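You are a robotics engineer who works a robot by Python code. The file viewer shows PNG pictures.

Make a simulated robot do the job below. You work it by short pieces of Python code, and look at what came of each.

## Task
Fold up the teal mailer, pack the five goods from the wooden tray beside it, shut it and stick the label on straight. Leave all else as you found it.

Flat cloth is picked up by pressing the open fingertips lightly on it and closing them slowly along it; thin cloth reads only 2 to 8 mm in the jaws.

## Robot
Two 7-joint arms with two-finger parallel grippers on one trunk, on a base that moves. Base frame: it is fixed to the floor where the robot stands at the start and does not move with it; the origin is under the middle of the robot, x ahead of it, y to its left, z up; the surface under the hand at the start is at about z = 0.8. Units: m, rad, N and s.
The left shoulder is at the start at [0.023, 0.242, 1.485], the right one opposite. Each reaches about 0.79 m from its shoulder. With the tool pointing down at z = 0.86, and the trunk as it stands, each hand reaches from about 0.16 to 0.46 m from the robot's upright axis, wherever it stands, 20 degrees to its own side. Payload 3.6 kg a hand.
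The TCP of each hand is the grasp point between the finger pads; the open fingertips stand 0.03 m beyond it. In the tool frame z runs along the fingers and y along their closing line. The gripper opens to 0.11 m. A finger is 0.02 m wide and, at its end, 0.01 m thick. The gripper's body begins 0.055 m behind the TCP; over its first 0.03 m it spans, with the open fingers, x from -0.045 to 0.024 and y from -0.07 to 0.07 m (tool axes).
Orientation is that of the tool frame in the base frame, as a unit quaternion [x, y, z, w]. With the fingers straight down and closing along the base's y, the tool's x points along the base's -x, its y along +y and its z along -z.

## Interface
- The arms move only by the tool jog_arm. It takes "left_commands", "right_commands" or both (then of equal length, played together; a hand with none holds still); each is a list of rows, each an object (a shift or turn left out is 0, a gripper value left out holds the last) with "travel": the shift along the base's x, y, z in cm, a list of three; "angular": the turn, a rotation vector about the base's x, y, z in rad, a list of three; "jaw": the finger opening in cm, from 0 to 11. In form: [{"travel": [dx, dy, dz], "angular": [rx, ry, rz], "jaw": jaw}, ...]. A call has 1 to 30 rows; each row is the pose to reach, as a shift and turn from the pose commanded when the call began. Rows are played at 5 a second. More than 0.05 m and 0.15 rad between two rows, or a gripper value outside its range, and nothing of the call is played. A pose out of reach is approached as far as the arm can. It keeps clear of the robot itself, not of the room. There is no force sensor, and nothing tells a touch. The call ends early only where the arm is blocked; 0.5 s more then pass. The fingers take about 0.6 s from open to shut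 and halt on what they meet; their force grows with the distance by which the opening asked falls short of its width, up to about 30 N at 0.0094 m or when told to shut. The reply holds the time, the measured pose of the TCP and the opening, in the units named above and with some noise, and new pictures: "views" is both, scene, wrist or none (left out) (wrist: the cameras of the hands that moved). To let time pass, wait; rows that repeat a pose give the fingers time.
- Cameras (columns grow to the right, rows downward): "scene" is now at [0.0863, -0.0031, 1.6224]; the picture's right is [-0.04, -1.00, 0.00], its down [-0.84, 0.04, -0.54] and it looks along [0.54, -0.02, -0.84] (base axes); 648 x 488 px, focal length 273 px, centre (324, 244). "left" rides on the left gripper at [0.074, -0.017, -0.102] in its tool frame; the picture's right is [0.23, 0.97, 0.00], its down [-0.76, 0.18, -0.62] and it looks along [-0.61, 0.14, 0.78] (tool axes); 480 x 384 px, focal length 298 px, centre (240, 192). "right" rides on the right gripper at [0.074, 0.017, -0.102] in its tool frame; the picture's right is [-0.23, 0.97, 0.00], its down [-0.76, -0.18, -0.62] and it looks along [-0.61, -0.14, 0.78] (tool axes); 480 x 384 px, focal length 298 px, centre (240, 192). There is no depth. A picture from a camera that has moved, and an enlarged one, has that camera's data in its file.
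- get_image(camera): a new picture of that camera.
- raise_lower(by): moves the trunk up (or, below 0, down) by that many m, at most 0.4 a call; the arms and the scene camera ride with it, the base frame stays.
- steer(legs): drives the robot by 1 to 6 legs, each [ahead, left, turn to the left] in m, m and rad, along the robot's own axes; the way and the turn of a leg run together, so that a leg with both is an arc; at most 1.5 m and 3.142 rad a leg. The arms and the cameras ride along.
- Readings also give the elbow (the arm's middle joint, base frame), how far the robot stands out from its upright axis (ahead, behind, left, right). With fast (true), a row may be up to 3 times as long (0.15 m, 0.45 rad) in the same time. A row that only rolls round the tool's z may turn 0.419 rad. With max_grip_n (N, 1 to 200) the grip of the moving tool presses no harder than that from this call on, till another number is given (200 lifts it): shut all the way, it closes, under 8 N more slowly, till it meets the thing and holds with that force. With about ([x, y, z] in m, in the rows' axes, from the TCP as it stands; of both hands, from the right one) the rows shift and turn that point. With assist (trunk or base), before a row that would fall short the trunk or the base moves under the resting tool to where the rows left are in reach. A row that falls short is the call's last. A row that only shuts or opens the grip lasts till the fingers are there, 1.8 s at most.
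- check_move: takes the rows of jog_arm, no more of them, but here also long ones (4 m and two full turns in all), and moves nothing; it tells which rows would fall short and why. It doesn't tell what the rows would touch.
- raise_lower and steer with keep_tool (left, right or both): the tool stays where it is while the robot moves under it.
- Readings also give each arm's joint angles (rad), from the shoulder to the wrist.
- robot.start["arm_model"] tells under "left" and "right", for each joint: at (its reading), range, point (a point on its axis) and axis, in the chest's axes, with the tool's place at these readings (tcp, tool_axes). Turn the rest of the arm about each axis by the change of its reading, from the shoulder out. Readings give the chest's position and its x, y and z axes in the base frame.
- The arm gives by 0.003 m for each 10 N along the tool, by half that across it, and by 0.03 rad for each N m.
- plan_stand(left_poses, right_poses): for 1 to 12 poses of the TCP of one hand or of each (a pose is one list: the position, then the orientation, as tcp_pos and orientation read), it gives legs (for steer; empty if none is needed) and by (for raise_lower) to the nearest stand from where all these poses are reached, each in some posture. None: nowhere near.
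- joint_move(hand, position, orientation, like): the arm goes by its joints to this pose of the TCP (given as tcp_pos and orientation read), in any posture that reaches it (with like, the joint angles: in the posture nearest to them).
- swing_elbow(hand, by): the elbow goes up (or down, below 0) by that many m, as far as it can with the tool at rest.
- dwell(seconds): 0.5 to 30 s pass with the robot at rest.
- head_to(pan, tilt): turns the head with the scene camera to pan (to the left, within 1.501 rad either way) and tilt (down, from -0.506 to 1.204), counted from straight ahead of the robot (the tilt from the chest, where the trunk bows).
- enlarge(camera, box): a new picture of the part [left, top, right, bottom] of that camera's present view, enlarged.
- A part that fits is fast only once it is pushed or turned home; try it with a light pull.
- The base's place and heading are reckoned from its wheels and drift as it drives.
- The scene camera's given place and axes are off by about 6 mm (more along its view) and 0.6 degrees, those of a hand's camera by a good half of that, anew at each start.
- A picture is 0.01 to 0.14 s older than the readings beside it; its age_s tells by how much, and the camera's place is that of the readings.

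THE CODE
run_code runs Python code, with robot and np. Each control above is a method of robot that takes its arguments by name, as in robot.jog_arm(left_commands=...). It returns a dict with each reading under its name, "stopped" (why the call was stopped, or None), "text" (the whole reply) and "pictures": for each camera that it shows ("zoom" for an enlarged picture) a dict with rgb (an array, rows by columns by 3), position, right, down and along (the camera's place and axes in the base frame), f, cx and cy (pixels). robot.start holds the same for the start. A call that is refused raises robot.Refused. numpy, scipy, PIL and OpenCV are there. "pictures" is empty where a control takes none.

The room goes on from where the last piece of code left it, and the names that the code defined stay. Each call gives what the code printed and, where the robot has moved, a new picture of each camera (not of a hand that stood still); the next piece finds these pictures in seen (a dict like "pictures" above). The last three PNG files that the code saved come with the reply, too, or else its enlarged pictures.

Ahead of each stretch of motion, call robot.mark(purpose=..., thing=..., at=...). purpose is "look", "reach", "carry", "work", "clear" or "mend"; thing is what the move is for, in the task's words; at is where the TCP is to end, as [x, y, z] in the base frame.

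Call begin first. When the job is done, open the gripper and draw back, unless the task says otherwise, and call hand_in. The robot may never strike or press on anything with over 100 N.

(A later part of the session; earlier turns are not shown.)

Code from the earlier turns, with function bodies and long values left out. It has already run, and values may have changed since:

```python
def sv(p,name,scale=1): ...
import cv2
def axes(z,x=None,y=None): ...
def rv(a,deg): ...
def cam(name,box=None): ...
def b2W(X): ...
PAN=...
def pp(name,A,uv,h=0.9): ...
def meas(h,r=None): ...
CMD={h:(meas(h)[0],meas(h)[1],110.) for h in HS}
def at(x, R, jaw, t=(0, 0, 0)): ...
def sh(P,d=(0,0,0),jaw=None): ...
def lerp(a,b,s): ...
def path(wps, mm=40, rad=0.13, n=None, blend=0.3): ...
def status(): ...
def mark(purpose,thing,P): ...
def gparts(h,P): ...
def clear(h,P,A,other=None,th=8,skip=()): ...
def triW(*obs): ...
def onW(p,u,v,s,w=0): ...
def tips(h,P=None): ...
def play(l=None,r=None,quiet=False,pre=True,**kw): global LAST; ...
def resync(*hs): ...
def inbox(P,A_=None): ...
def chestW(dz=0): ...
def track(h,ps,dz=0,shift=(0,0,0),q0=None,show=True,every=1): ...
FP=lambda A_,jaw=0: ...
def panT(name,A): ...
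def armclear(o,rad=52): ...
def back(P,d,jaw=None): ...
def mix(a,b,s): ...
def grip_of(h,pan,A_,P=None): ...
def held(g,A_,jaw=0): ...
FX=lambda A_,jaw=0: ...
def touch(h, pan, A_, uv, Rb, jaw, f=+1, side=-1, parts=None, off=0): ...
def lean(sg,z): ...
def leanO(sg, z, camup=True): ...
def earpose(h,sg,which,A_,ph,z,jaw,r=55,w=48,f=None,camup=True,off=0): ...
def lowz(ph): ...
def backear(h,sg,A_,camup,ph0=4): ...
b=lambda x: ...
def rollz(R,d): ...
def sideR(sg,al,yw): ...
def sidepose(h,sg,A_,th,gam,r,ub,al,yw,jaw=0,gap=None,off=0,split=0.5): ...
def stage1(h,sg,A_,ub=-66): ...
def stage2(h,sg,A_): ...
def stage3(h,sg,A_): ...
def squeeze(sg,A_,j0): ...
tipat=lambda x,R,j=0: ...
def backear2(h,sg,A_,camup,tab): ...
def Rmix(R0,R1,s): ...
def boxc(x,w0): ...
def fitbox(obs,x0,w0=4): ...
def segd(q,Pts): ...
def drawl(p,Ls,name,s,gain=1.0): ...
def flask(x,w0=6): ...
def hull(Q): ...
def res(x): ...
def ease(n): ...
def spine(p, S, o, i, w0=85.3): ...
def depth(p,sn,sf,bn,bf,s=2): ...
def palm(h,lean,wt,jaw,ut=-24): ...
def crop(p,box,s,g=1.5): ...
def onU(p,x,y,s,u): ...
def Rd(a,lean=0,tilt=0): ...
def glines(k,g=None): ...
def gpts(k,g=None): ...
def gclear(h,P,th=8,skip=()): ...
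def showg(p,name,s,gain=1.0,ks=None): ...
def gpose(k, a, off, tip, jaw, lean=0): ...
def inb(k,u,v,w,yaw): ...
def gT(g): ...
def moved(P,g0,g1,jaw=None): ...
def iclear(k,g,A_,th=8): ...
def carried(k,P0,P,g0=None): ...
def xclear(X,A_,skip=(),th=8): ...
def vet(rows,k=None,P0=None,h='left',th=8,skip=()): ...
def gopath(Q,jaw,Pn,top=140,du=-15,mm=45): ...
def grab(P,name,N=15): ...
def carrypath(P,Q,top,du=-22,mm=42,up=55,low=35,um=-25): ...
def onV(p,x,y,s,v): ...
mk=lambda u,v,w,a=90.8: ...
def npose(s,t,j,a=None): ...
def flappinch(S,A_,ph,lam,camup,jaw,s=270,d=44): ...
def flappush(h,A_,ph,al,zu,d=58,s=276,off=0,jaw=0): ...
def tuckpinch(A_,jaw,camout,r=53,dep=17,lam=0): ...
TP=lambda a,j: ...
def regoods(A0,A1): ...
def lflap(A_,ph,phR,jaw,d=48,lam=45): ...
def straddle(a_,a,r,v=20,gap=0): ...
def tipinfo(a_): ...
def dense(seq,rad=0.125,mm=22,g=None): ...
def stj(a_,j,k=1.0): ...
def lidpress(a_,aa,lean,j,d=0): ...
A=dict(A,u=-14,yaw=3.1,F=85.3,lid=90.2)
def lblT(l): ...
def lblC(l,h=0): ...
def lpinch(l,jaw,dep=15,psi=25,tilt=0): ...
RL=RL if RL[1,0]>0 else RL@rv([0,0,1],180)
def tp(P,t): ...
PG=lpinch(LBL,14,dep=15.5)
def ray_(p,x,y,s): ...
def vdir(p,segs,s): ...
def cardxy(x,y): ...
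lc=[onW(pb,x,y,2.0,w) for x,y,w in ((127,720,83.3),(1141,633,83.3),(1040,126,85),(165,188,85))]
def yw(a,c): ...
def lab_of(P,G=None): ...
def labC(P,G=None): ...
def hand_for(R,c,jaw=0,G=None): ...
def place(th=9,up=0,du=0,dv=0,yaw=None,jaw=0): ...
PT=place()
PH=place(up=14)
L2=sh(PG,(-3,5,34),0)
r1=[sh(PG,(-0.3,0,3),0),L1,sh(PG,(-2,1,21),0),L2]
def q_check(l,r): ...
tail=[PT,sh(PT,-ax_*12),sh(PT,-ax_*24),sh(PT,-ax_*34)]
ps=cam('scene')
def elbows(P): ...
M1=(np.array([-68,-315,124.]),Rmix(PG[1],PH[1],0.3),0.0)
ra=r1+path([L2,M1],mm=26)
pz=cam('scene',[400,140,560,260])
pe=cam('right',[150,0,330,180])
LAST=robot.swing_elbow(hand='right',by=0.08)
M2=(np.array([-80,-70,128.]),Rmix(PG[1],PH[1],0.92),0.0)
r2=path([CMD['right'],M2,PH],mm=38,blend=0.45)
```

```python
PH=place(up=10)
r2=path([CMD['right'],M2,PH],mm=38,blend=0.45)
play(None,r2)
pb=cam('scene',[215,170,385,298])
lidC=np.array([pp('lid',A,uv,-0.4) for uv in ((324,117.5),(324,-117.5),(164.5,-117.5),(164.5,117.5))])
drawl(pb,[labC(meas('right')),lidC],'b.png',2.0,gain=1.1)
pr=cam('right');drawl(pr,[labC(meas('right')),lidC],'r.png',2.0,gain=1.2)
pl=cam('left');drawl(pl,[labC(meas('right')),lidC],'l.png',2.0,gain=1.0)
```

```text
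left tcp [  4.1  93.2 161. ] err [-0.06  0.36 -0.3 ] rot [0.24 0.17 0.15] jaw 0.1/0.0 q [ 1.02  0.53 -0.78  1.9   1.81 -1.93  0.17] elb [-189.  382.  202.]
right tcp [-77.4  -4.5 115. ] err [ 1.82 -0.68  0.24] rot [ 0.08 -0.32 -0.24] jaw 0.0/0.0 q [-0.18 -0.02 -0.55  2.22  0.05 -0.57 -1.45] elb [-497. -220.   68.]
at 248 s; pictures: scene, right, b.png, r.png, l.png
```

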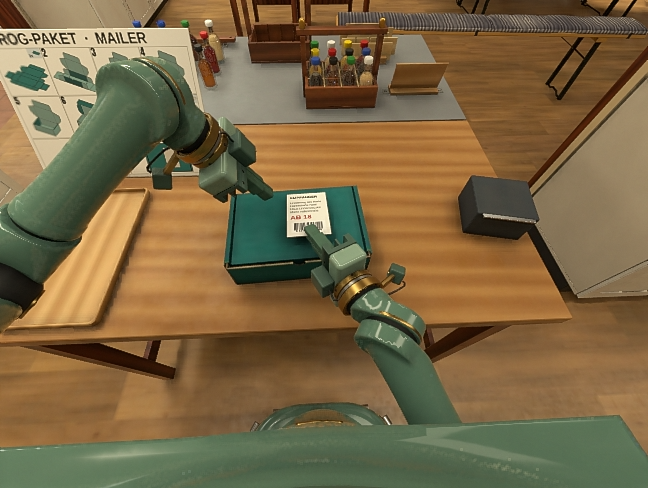

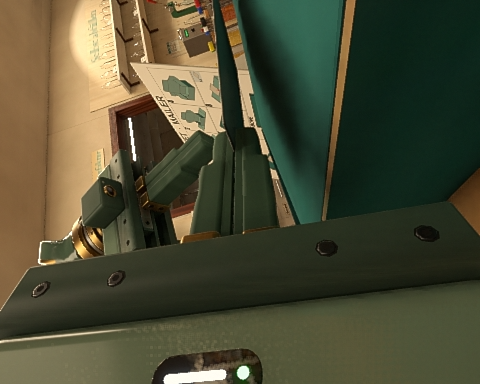

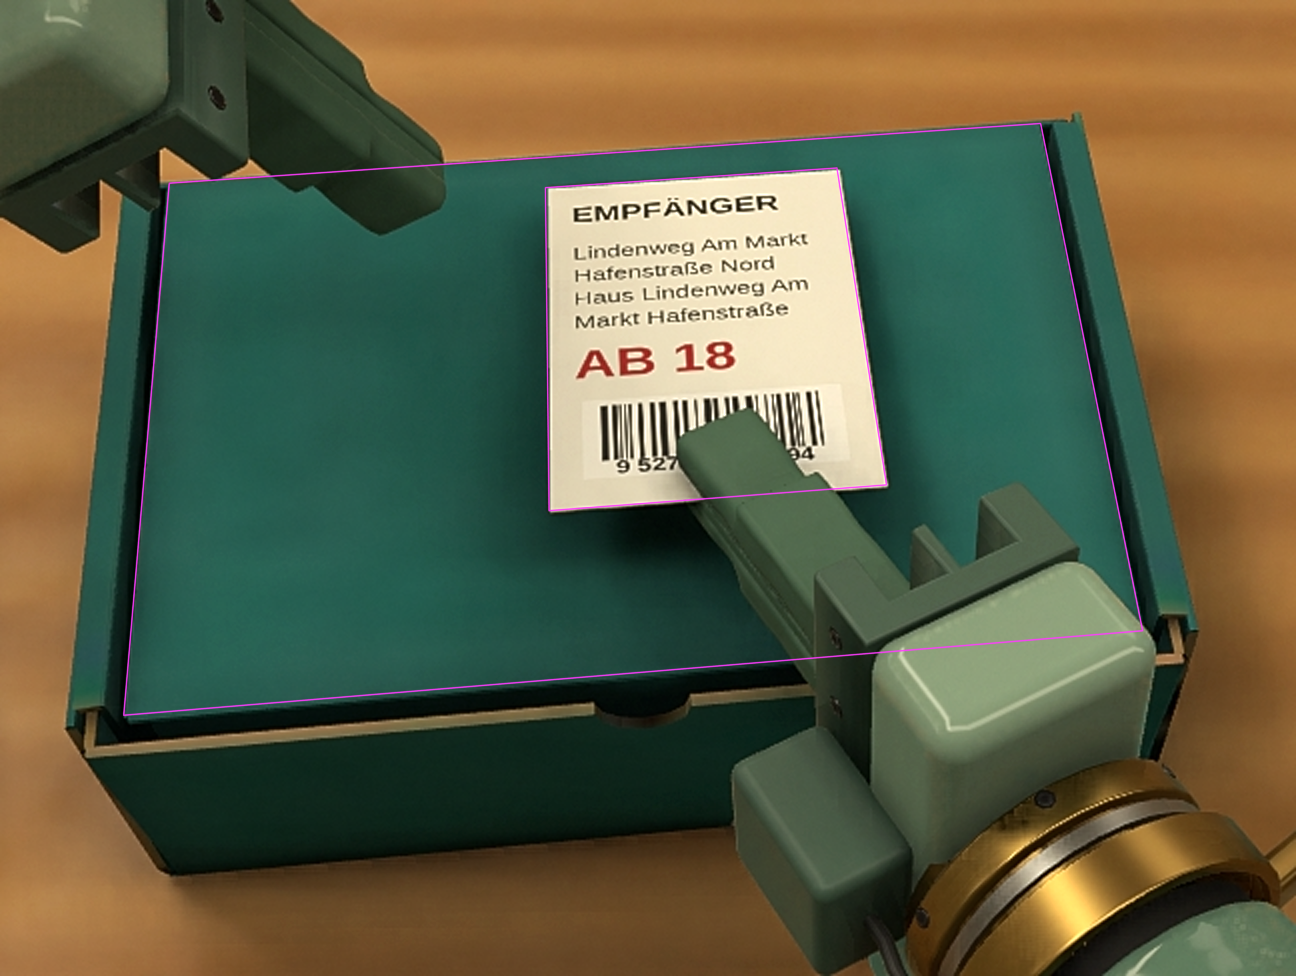

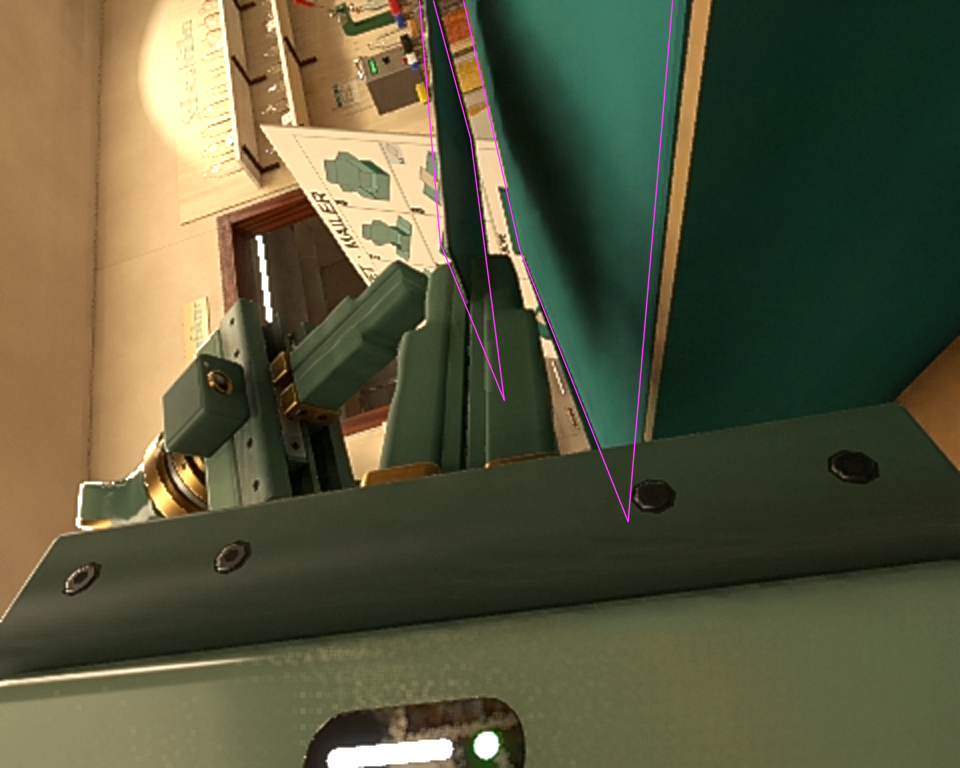

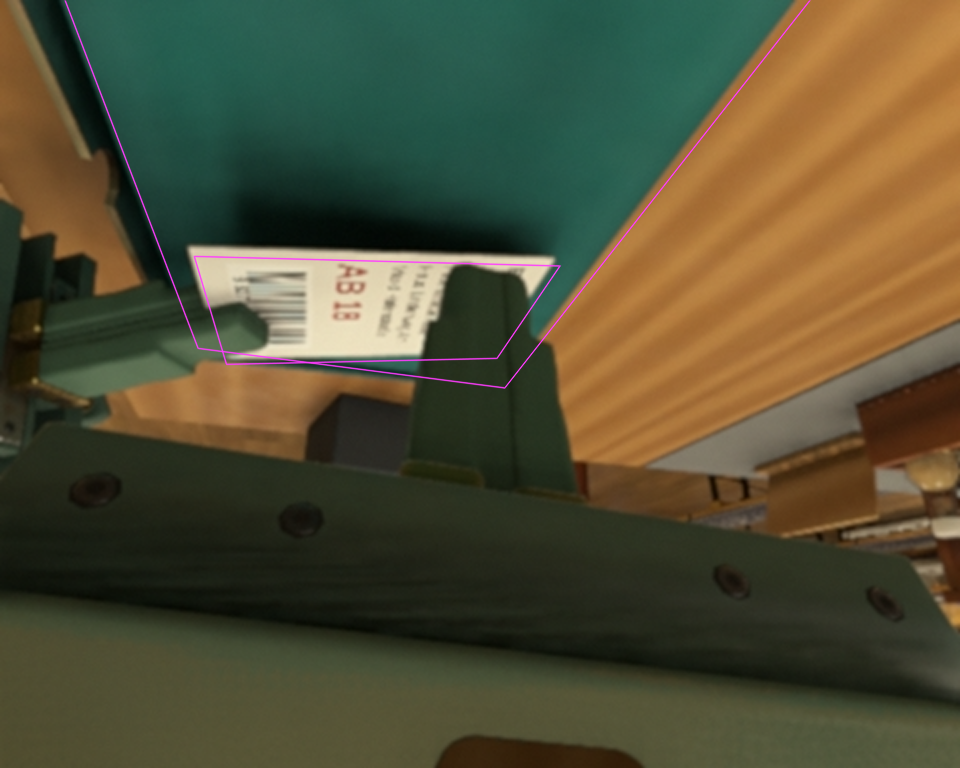

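```python
Cm=labC(meas('right'));print(Cm.round(1))
cs=np.array([onW(pb,x,y,2.0,w) for (x,y),w in zip(((550,511),(887,485),(838,169),(547.5,188.5)),Cm[:,2])]);print(cs)
print('near',yw(cs[1],cs[0])-90,'far',yw(cs[2],cs[3])-90,'left',yw(cs[0],cs[3]),'right',yw(cs[1],cs[2]))
Rb=rv([0,0,1],3.25);lm=np.mean(lc,0)
print('far edge centre in lid frame',((cs[2]+cs[3])/2-lm)@Rb)
print(RL)
```

```text
[[-68.5  46.8 113.3]
 [-64.5 -29.1 113.2]
 [ 48.  -23.2  96. ]
 [ 44.   52.7  96.1]]
[[-68.6  46.5 113.3]
 [-64.6 -29.2 113.2]
 [ 47.6 -23.5  96. ]
 [ 43.7  52.1  96.1]]
near 3.0247050897106504 far 2.9531168534872023 left 2.854771217516878 right 2.9082479523046216
far edge centre in lid frame [ 59.5187 -22.0848  11.9   ]
[[-0.0477  0.9884  0.1442]
 [ 0.8817  0.1095 -0.459 ]
 [-0.4695  0.1052 -0.8767]]
at 248 s; pictures: none, as the robot has not moved
```

```python
PT=place(up=-0.3,du=-3.5,dv=2.1,yaw=3.25+0.3)
Rlab,clab=lab_of(PT); print(labC(PT).round(1))
def Rpress(lean,fw=0):
    t=np.radians(lean);z=Rb@np.array([np.sin(np.radians(fw)),-np.sin(t),-np.cos(t)]);z/=np.linalg.norm(z)
    return axes(z,y=Rb@np.array([1,0,0.]))
def presspose(R,x,n,jaw=0,d=0):
    # lowest fingertip edge (its middle) over x, d mm into the plane through x with normal n
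    P=at(x,R,jaw,(8.5,0,30));G=gparts('left',P);X=np.vstack([G['f+'],G['f-']])
    return sh(P,-n*(((X-x)@n).min()+d))
RP=Rpress(18,0);print(RP.round(3))
xp=clab+Rlab@[57-5,0,0.4]+[1.8,-0.7,0]
PIN=presspose(RP,xp,Rlab[:,2],0,d=1.8);print(PIN[0],np.array(tips('left')).round(1))
l1=path([CMD['left'],sh(PIN,(0,4,22)),sh(PIN,(0,0,6))],mm=22,blend=0.45)+[sh(PIN,(0,0,2.5)),PIN]
rA=[lerp(CMD['right'],PT,s) for s in (0.35,0.7,0.9,1.0)]
rA=rA+[PT]*(len(l1)-len(rA))
for P,Q in zip(l1,rA): print(P[0].round(),Q[0].round(1),clear('left',P,A,Q,th=6))
print(q_check(l1,rA))
```

```text
[[-74.3  48.8 102.6]
 [-69.6 -27.1 102.6]
 [ 42.7 -20.1  84.8]
 [ 38.   55.7  84.8]]
[[-0.054  0.998  0.018]
 [ 0.95   0.057 -0.309]
 [-0.309 -0.    -0.951]]
[ 37.2904  18.0043 117.3538] [[  8.   88.4 130. ]
 [  9.   70.7 139.3]
 [  7.9  88.4 130. ]
 [  8.9  70.7 139.3]]
[ 12.  76. 156.] [-80.5  -3.3 111.2] {}
[ 20.  59. 151.] [-81.7  -2.9 107.6] {}
[ 28.  42. 145.] [-82.4  -2.6 105.5] {}
[ 36.  25. 140.] [-82.7  -2.5 104.5] {}
[ 37.  18. 123.] [-82.7  -2.5 104.5] {}
[ 37.  18. 120.] [-82.7  -2.5 104.5] {'f+|lid': 4.4, 'f-|lid': 4.6}
[ 37.  18. 117.] [-82.7  -2.5 104.5] {'f+|lid': 1.9, 'f-|lid': 2.1}
every row is in reach
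at 248 s; pictures: scene
```

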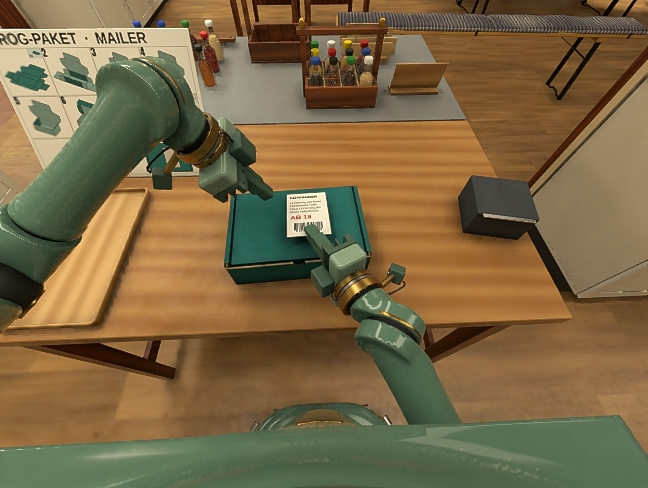

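```python
l1=[lerp(CMD['left'],sh(PIN,(0,6,24)),s) for s in (0.28,0.6,0.88)]+[sh(PIN,(0,3,17)),sh(PIN,(0,0,8)),sh(PIN,(0,0,3)),PIN]
rA=[lerp(CMD['right'],PT,s) for s in (0.35,0.7,0.9,1.0)]+[PT]*3
mark('carry','label',PT)
play(l1,rA)
def look_label(name='b.png'):
    global pb,pr,pl
    pb=cam('scene',[215,170,385,298]);drawl(pb,[labC(meas('right')),lidC],'b.png',2.0,gain=1.1)
    pr=cam('right',[150,0,330,180]);sv(np.clip(cv2.resize(pr['rgb'],None,fx=2.2,fy=2.2,interpolation=cv2.INTER_CUBIC)*1.5,0,255).astype(np.uint8),'r.png')
    pl=cam('left',[140,60,340,220]);sv(pl,'l.png',2)
look_label()
```

```text
left tcp [ 36.5  17.4 119.6] err [-0.81 -0.64  2.25] rot [-0.12 -0.02  0.07] jaw 0.1/0.0 q [ 1.16  0.23 -0.95  1.48  1.77 -2.02  0.16] elb [-142.  290.  215.]
right tcp [-82.2  -3.9 104.5] err [ 0.49 -1.39  0.04] rot [ 0.15 -0.25 -0.03] jaw 0.0/0.0 q [-0.18  0.   -0.55  2.19  0.04 -0.53 -1.46] elb [-496. -226.   67.]
at 250 s; pictures: scene, right, left, b.png, r.png, l.png
```

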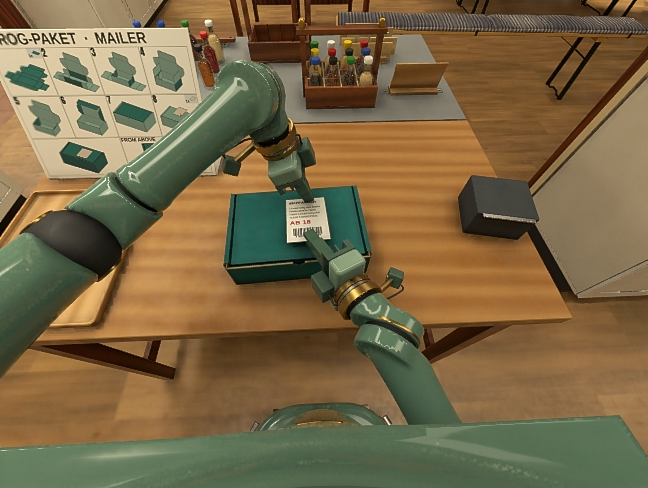

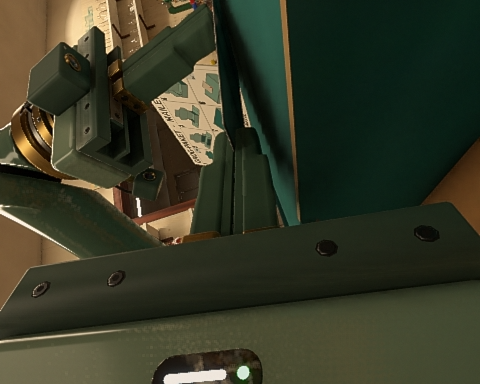

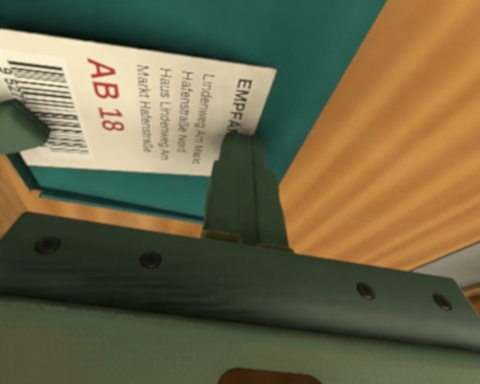

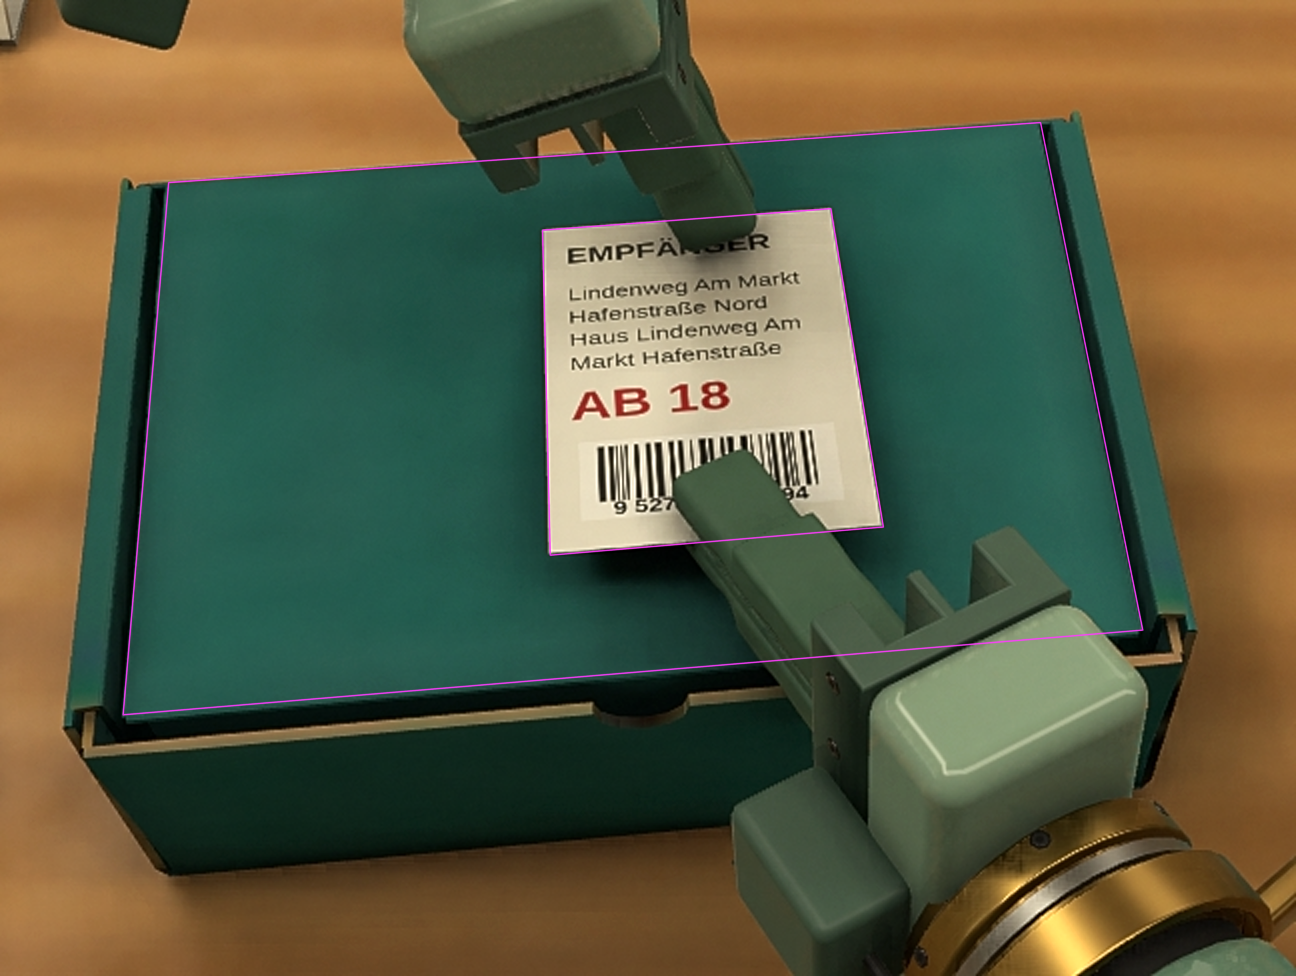

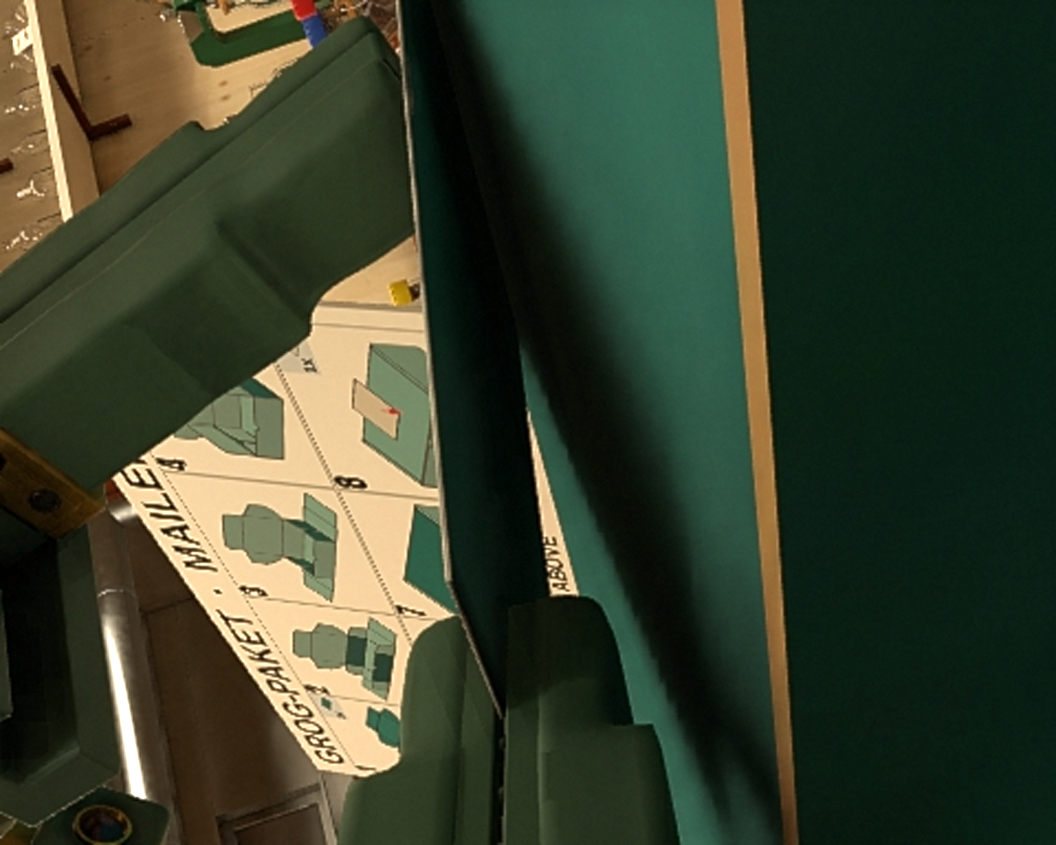

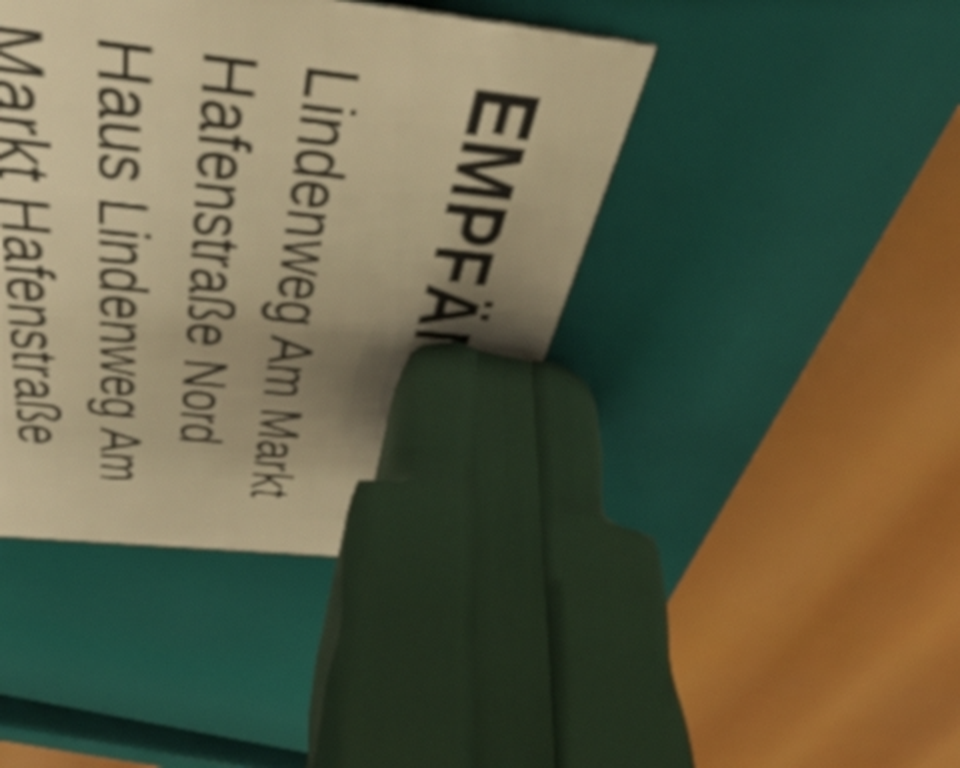

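```python
axl=lab_of(PT)[0][:,0]
RO=sh(PT,(0,0,1.5),5)
rows=[RO,sh(RO,-axl*5),sh(RO,-axl*13),sh(RO,-axl*22),sh(RO,-axl*30+[0,-3,3])]
mark('clear','label',rows[-1])
play(None,rows)
pb=cam('scene',[215,170,385,298]);drawl(pb,[lidC],'b.png',2.0,gain=1.1)
pr=cam('right',[150,0,330,180]);sv(np.clip(cv2.resize(pr['rgb'],None,fx=2.2,fy=2.2,interpolation=cv2.INTER_CUBIC)*1.5,0,255).astype(np.uint8),'r.png')
pl=cam('left');sv(pl,'l.png',2)
print({k:np.round(PAN[k][3],1).tolist() for k in ('F','eFR','sR')})
```

```text
left tcp [ 36.6  18.4 116.7] err [-0.74  0.4  -0.65] rot [ 0.12  0.08 -0.02] jaw 0.1/0.0 q [ 1.16  0.23 -0.95  1.48  1.77 -2.02  0.15] elb [-146.  290.  217.]
right tcp [-111.4   -7.5  114.5] err [ 0.94 -0.14  0.84] rot [ 0.22 -0.1  -0.03] jaw 4.1/5.0 q [-0.26  0.04 -0.59  2.28 -0.05 -0.54 -1.38] elb [-521. -238.   76.]
{'F': [[-82.0, 125.0], [-164.5, 125.0], [-164.5, 11.0], [-157.0, 7.0], [-154.0, 0.0], [-157.0, -7.0], [-164.5, -11.0], [-164.5, -125.0], [-82.0, -125.0]], 'eFR': [[-84.5, -125.0], [-85.0, -197.0], [-89.0, -202.0], [-147.0, -202.0], [-159.0, -178.0], [-162.5, -125.0]], 'sR': [[-79.5, -211.4], [79.5, -211.4], [79.5, -218.8], [-79.5, -218.8]]}
at 251 s; pictures: scene, right, b.png, r.png, l.png
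```

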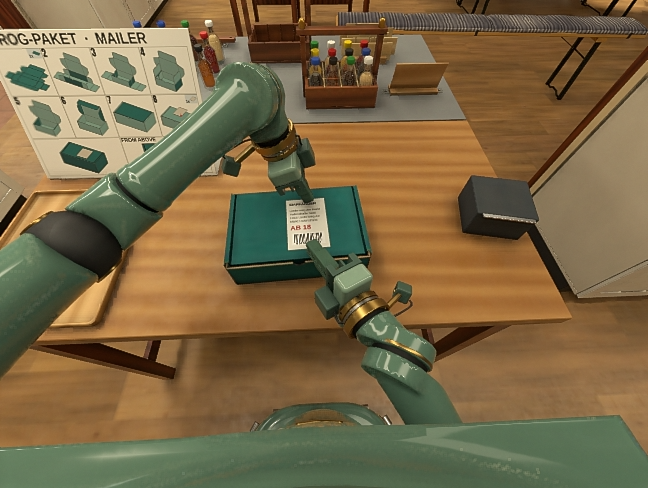

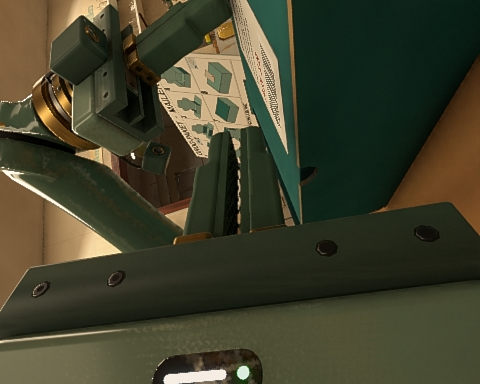

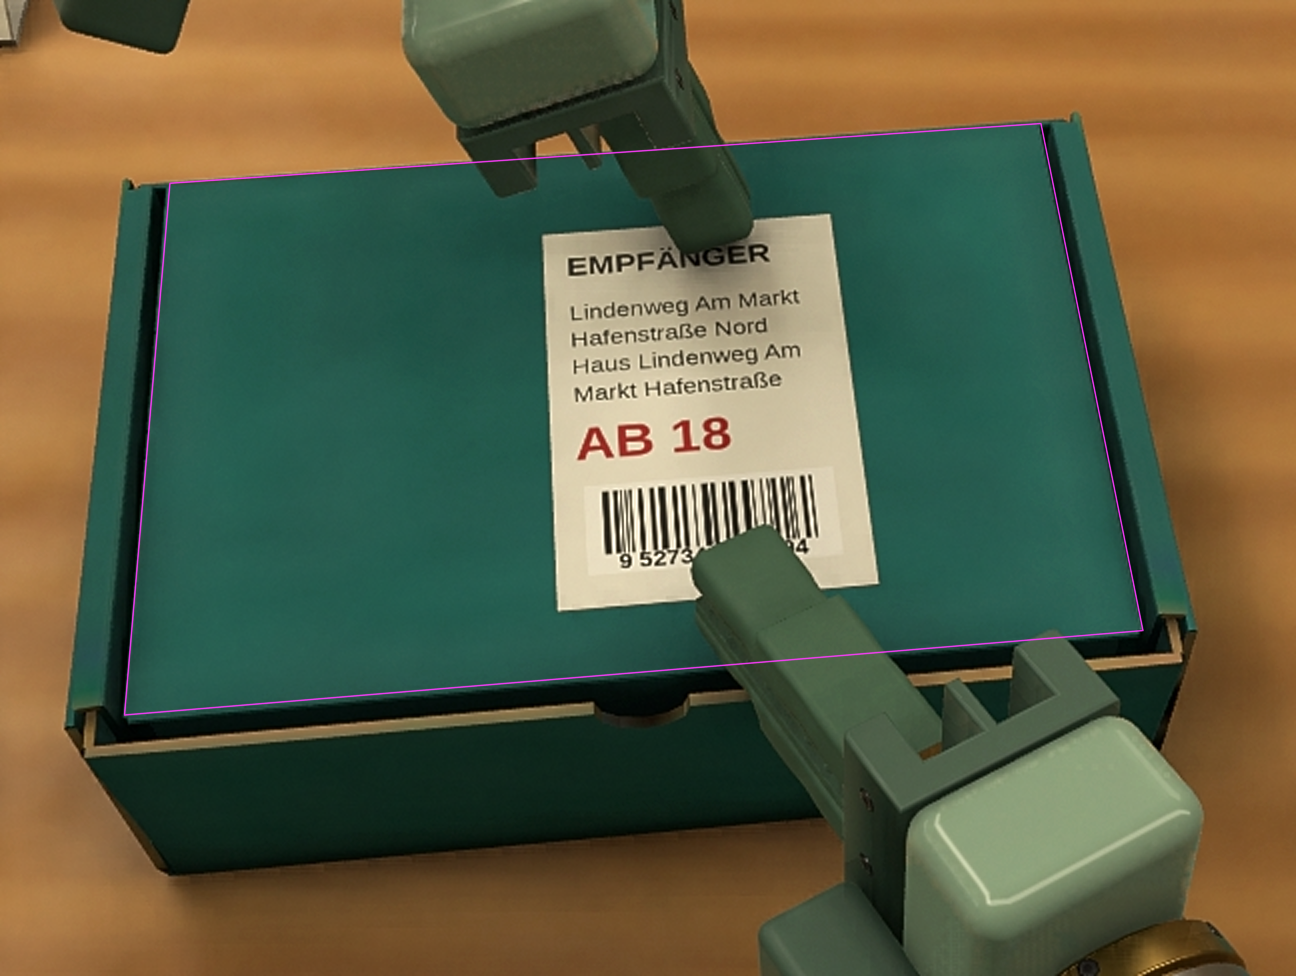

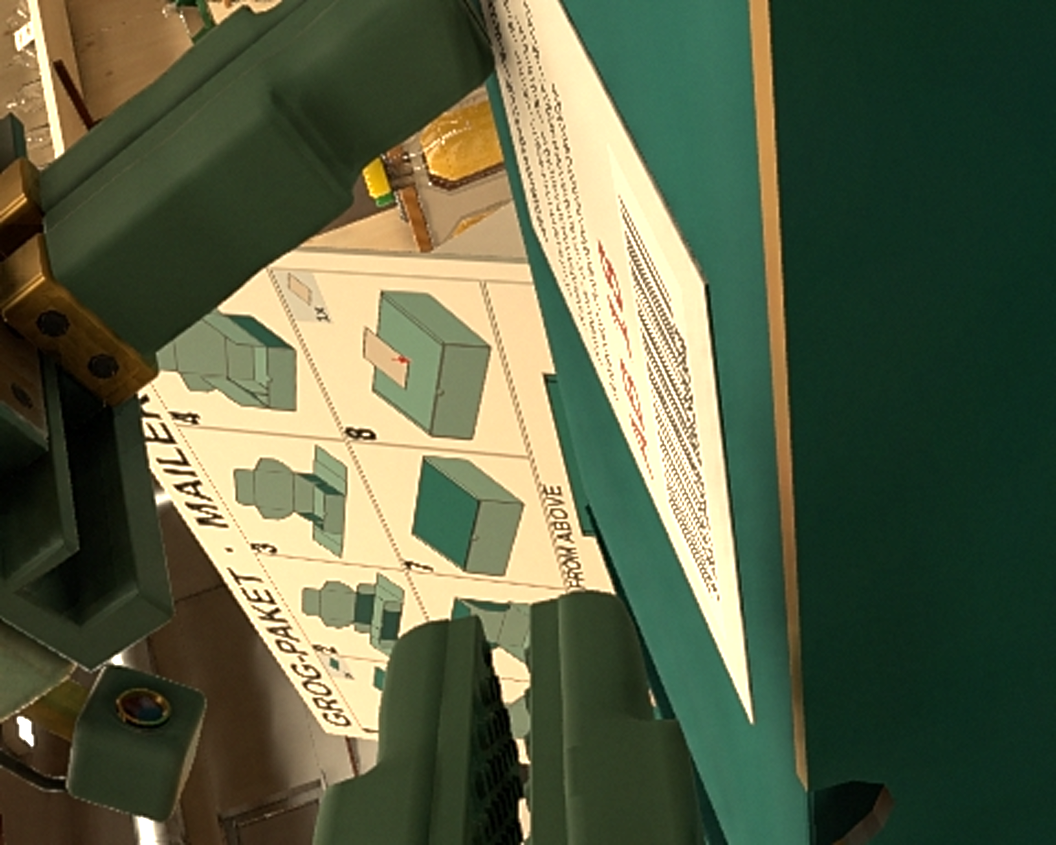

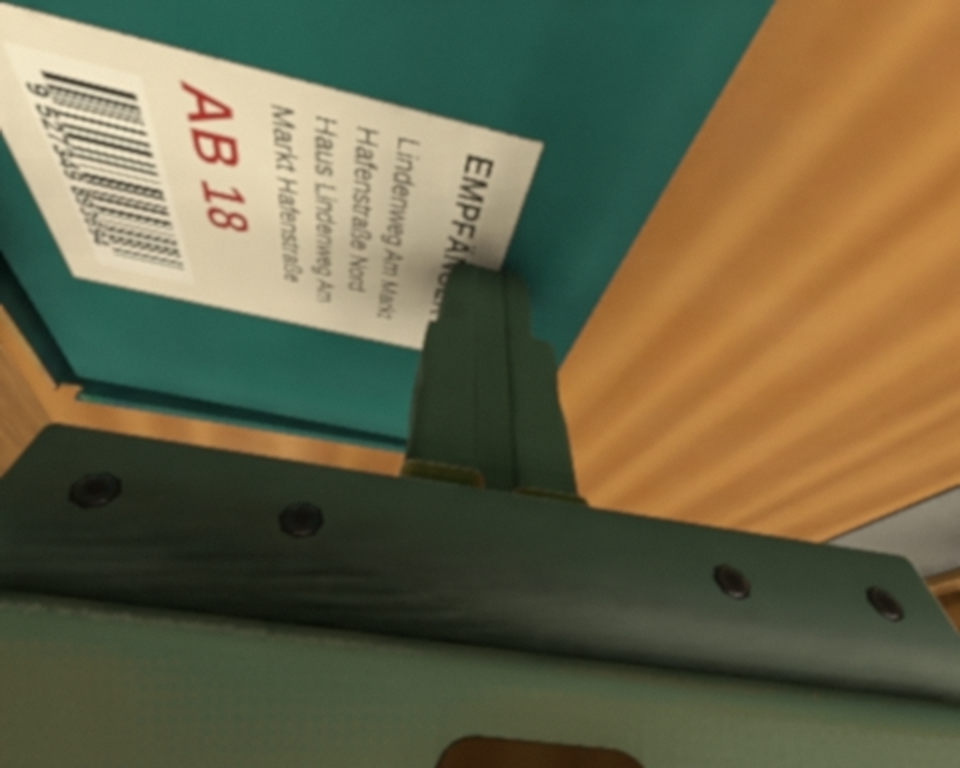

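```python
cs=np.array([onW(pb,x,y,2.0,w) for (x,y),w in zip(((557.5,610.5),(878.5,583),(830.5,214),(543,235.5)),(83.2,83.2,85.1,85.1))]);print(cs)
print('near',yw(cs[1],cs[0])-90,'far',yw(cs[2],cs[3])-90,'left',yw(cs[0],cs[3]),'right',yw(cs[1],cs[2]),[np.linalg.norm(cs[i]-cs[(i+1)%4]).round(1) for i in range(4)])
print('centre in lid frame',(cs.mean(0)-lm)@Rb)
print('near corners',triW((pb,878.5,583,2.0),(pr,706,284,2.2)),triW((pb,557.5,610.5,2.0),(pr,753,722,2.2)),'far left',triW((pb,543,235.5,2.0),(pr,538,232,2.2)))
print({k:np.round(PAN[k][3],1).tolist() for k in ('T','dR')})
for k in ('T','dR','dL'): print(k,min(pp(k,A,uv)[2] for uv in PAN[k][3]))
```

```text
[[-76.5  47.9  83.2]
 [-72.  -27.6  83.2]
 [ 41.9 -21.2  85.1]
 [ 37.4  54.5  85.1]]
near 3.410944955355731 far 3.4019544049096453 left 3.3163279750179764 right 3.2160474219388004 [np.float64(75.6), np.float64(114.1), np.float64(75.8), np.float64(114.1)]
centre in lid frame [ -3.3811 -19.4145   0.    ]
near corners (array([-71.7, -27.3,  81.9]), array([0.5, 0.5])) (array([-76. ,  48.2,  81.8]), array([0.3, 0.3])) far left (array([36. , 55.4, 85. ]), array([1.5, 1.5]))
{'T': [[324.0, 112.5], [385.0, 112.5], [396.0, 108.0], [400.5, 96.0], [400.5, -96.0], [396.0, -108.0], [385.0, -112.5], [324.0, -112.5]], 'dR': [[167.0, -116.5], [168.0, -128.0], [175.0, -143.0], [190.0, -159.0], [210.0, -175.0], [234.0, -191.0], [292.0, -191.0], [316.0, -116.5]]}
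T 3.5475849431860524
dR 6.310291127046355
dL 6.2336153963983065
at 251 s; pictures: none, as the robot has not moved
```

```python
LC=cs.mean(0);LC[2]=83.5;Rf=rv([0,0,1],3.3)@rv([0,1,0],-1.55);nf=Rf[:,2]
RP2=Rf@Rb.T@RP
def pz_(a,c,jaw,d,R=None): return presspose(RP2 if R is None else R,LC+Rf@[a,c,0],nf,jaw,d)
P0=sh(PIN,(0,0,-3.2))
def dab(P,n=3,h=11): return [sh(P,(0,0,5))]+[P]*n+[sh(P,(0,0,h))]
PC=pz_(0,0,0,3.2);PL_=pz_(0,24,72,3.6);PR_=pz_(0,-24,72,3.6)
lA=[P0]*3+[sh(P0,(0,0,11)),sh(lerp(P0,PC,0.5),(0,0,15)),sh(PC,(0,0,12))]+dab(PC)
lA+=[sh(lerp(PC,PL_,0.4),(0,0,16),40),sh(lerp(PC,PL_,0.8),(0,0,16),72),sh(PL_,(0,0,12))]+dab(PL_)
lB=[sh(lerp(PL_,PR_,0.5),(0,0,16)),sh(PR_,(0,0,12))]+dab(PR_)
RE=(np.array([-105,-205,170.]),rv([0,0,1],12)@CMD['right'][1],60.0)
rE=path([CMD['right'],(np.array([-112,-50,138.]),rv([0,0,1],4)@CMD['right'][1],20.0),RE],mm=32,blend=0.45)
for P in lA+lB: print(P[0].round(1),P[2])
rE2=rE+[RE]*(len(lA)-len(rE))
for P,Q in zip(lA,rE2):
    d={k:v for k,v in clear('left',P,A,Q,th=6).items() if 'lid' not in k};d2=clear('right',Q,A,None,th=12)
    if d or d2: print(Q[0].round(),d,d2)
print(len(lA),q_check(lA,rE2)); print(q_check(lA+lB,None))
o=track('right',rE,every=3);print(armclear(o))
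```

```text
[ 37.3  18.  114.2] 0.0
[ 37.3  18.  114.2] 0.0
[ 37.3  18.  114.2] 0.0
[ 37.3  18.  125.2] 0.0
[  9.6  16.3 128. ] 0.0
[-18.1  14.5 123.9] 0.0
[-18.1  14.5 116.9] 0.0
[-18.1  14.5 111.9] 0.0
[-18.1  14.5 111.9] 0.0
[-18.1  14.5 111.9] 0.0
[-18.1  14.5 122.9] 0.0
[-18.7  24.1 127.8] 40.0
[-19.2  33.7 127.6] 72.0
[-19.5  38.5 123.5] 72.0
[-19.5  38.5 116.5] 72.0
[-19.5  38.5 111.5] 72.0
[-19.5  38.5 111.5] 72.0
[-19.5  38.5 111.5] 72.0
[-19.5  38.5 122.5] 72.0
[-18.1  14.5 127.5] 72.0
[-16.7  -9.4 123.5] 72.0
[-16.7  -9.4 116.5] 72.0
[-16.7  -9.4 111.5] 72.0
[-16.7  -9.4 111.5] 72.0
[-16.7  -9.4 111.5] 72.0
[-16.7  -9.4 122.5] 72.0
19 every row is in reach
every row is in reach
0 e0.0 [-0.21  0.2  -0.58  2.38  0.02 -0.62 -1.26] elb [-503. -286.   73.] wr [-273. -131.  155.] d 279
3 e0.0 [-0.18  0.63 -0.39  2.5   0.28 -0.54 -1.09] elb [-473. -416.  117.] wr [-260. -229.  179.] d 245
6 e0.0 [-0.39  1.06 -0.05  2.46  0.4  -0.15 -1.02] elb [-469. -512.  225.] wr [-247. -328.  197.] d 256
['label 264', 'label 243', 'label 224', 'label 207', 'table 120', 'table 126', 'table 132']
at 251 s; pictures: scene
```

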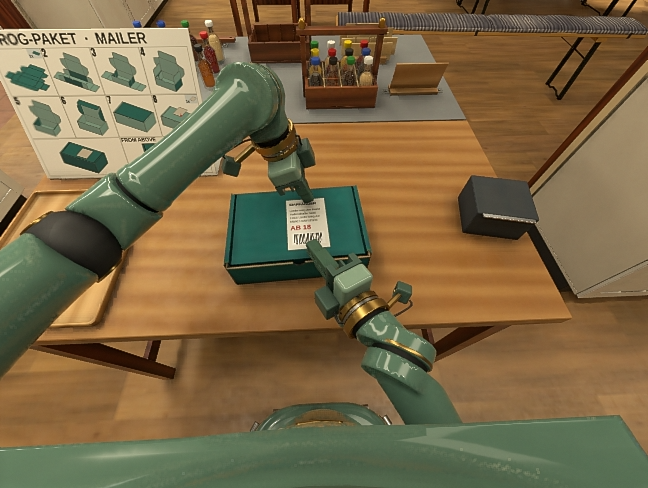

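```python
RE=(np.array([-88,-205,155.]),rv([0,0,1],12)@CMD['right'][1],50.0)
rE=path([CMD['right'],(np.array([-108,-50,133.]),rv([0,0,1],4)@CMD['right'][1],18.0),RE],mm=28,blend=0.45)
print(len(rE),[clear('right',Q,A,None,th=12) for Q in rE])
l_a=lA[:8]
mark('work','label',PC)
play(l_a,(rE+[RE]*8)[:max(8,len(rE))])
pb=cam('scene',[215,170,385,298]);drawl(pb,[lidC],'b.png',2.0,gain=1.1)
```

```text
8 [{}, {}, {}, {}, {}, {}, {}, {}]
left tcp [-18.9  14.7 115.8] err [-0.76  0.21  3.89] rot [-0.32 -0.12  0.18] jaw 0.1/0.0 q [ 1.09  0.3  -1.    1.75  1.75 -2.03  0.34] elb [-159.  311.  204.]
right tcp [ -89.1 -205.2  155.5] err [-1.12 -0.23  0.5 ] rot [ 0.43 -0.23  0.02] jaw 50.1/50.0 q [-0.27  1.05 -0.15  2.38  0.53 -0.12 -1.17] elb [-455. -510.  211.]
at 253 s; pictures: scene, right, left, b.png
```

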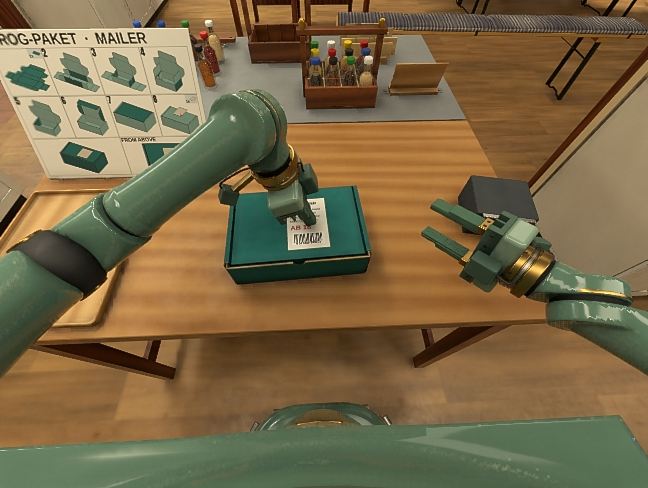

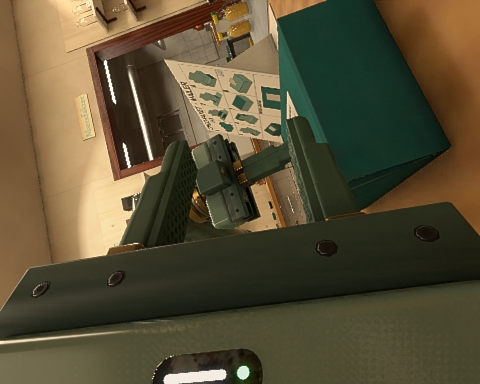

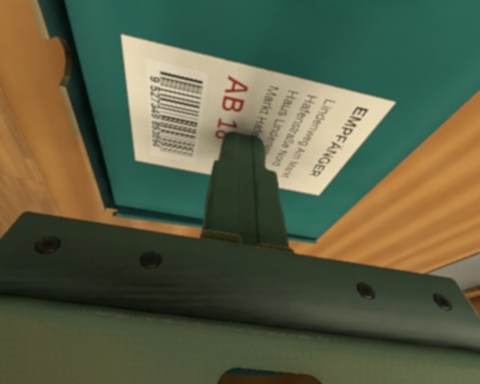

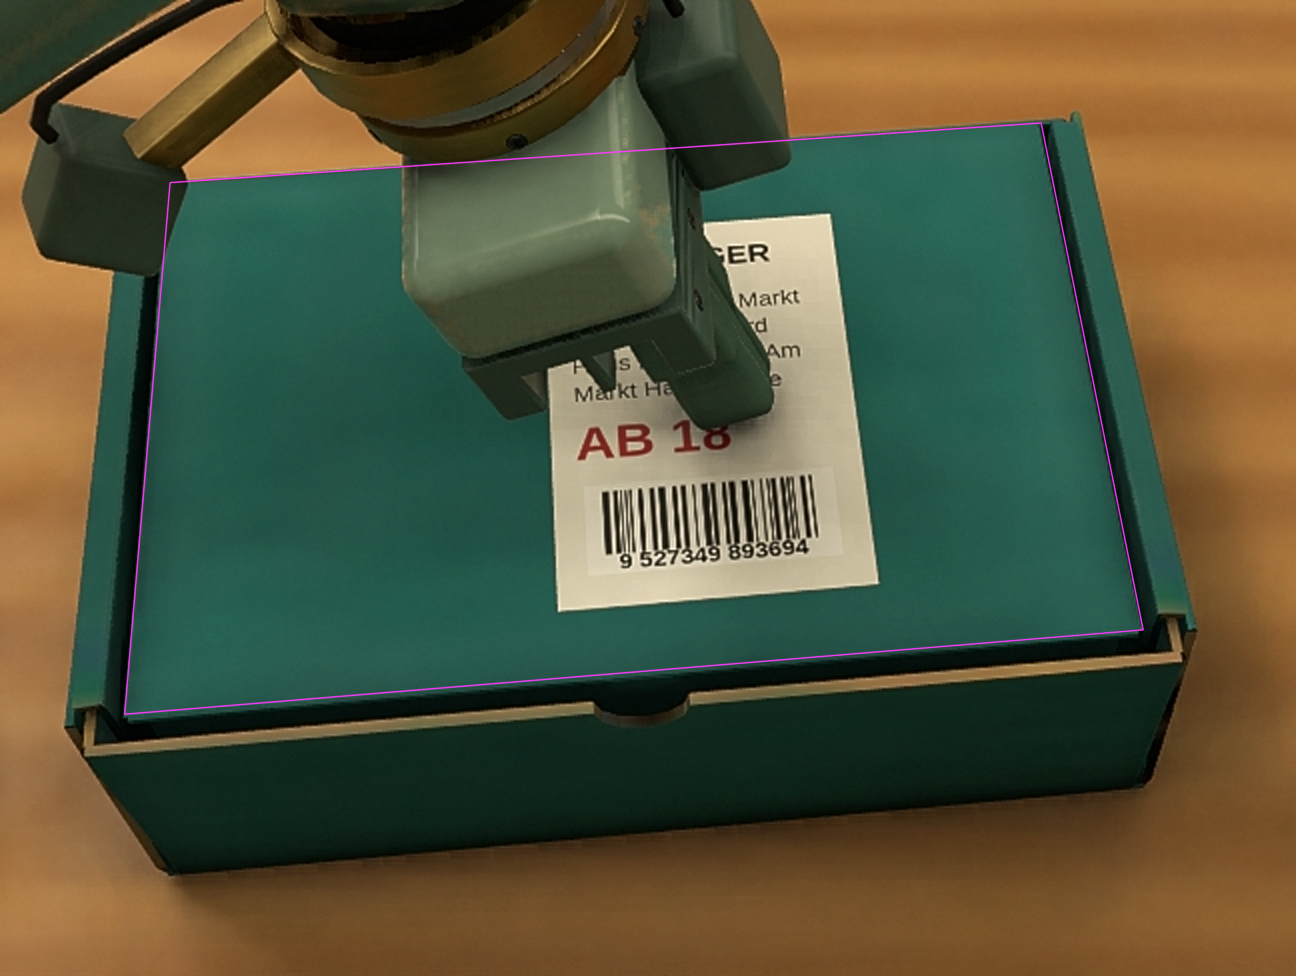

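```python
mark('work','label',PR_)
l_b=[PC]+lA[10:]+lB[:5]
play(l_b,None)
pb=cam('scene',[215,170,385,298]);drawl(pb,[lidC],'b.png',2.0,gain=1.1)
```

```text
left tcp [-16.9 -10.8 116.3] err [-0.19 -1.43  4.79] rot [-0.31 -0.14  0.02] jaw 72.4/72.0 q [ 1.11  0.24 -1.03  1.7   1.72 -2.01  0.34] elb [-154.  291.  205.]
right tcp [ -89.3 -205.   155.5] err [-1.28  0.04  0.5 ] rot [ 0.28 -0.18  0.03] jaw 50.1/50.0 q [-0.27  1.04 -0.15  2.38  0.53 -0.12 -1.17] elb [-456. -507.  211.]
at 257 s; pictures: scene, left, b.png
```

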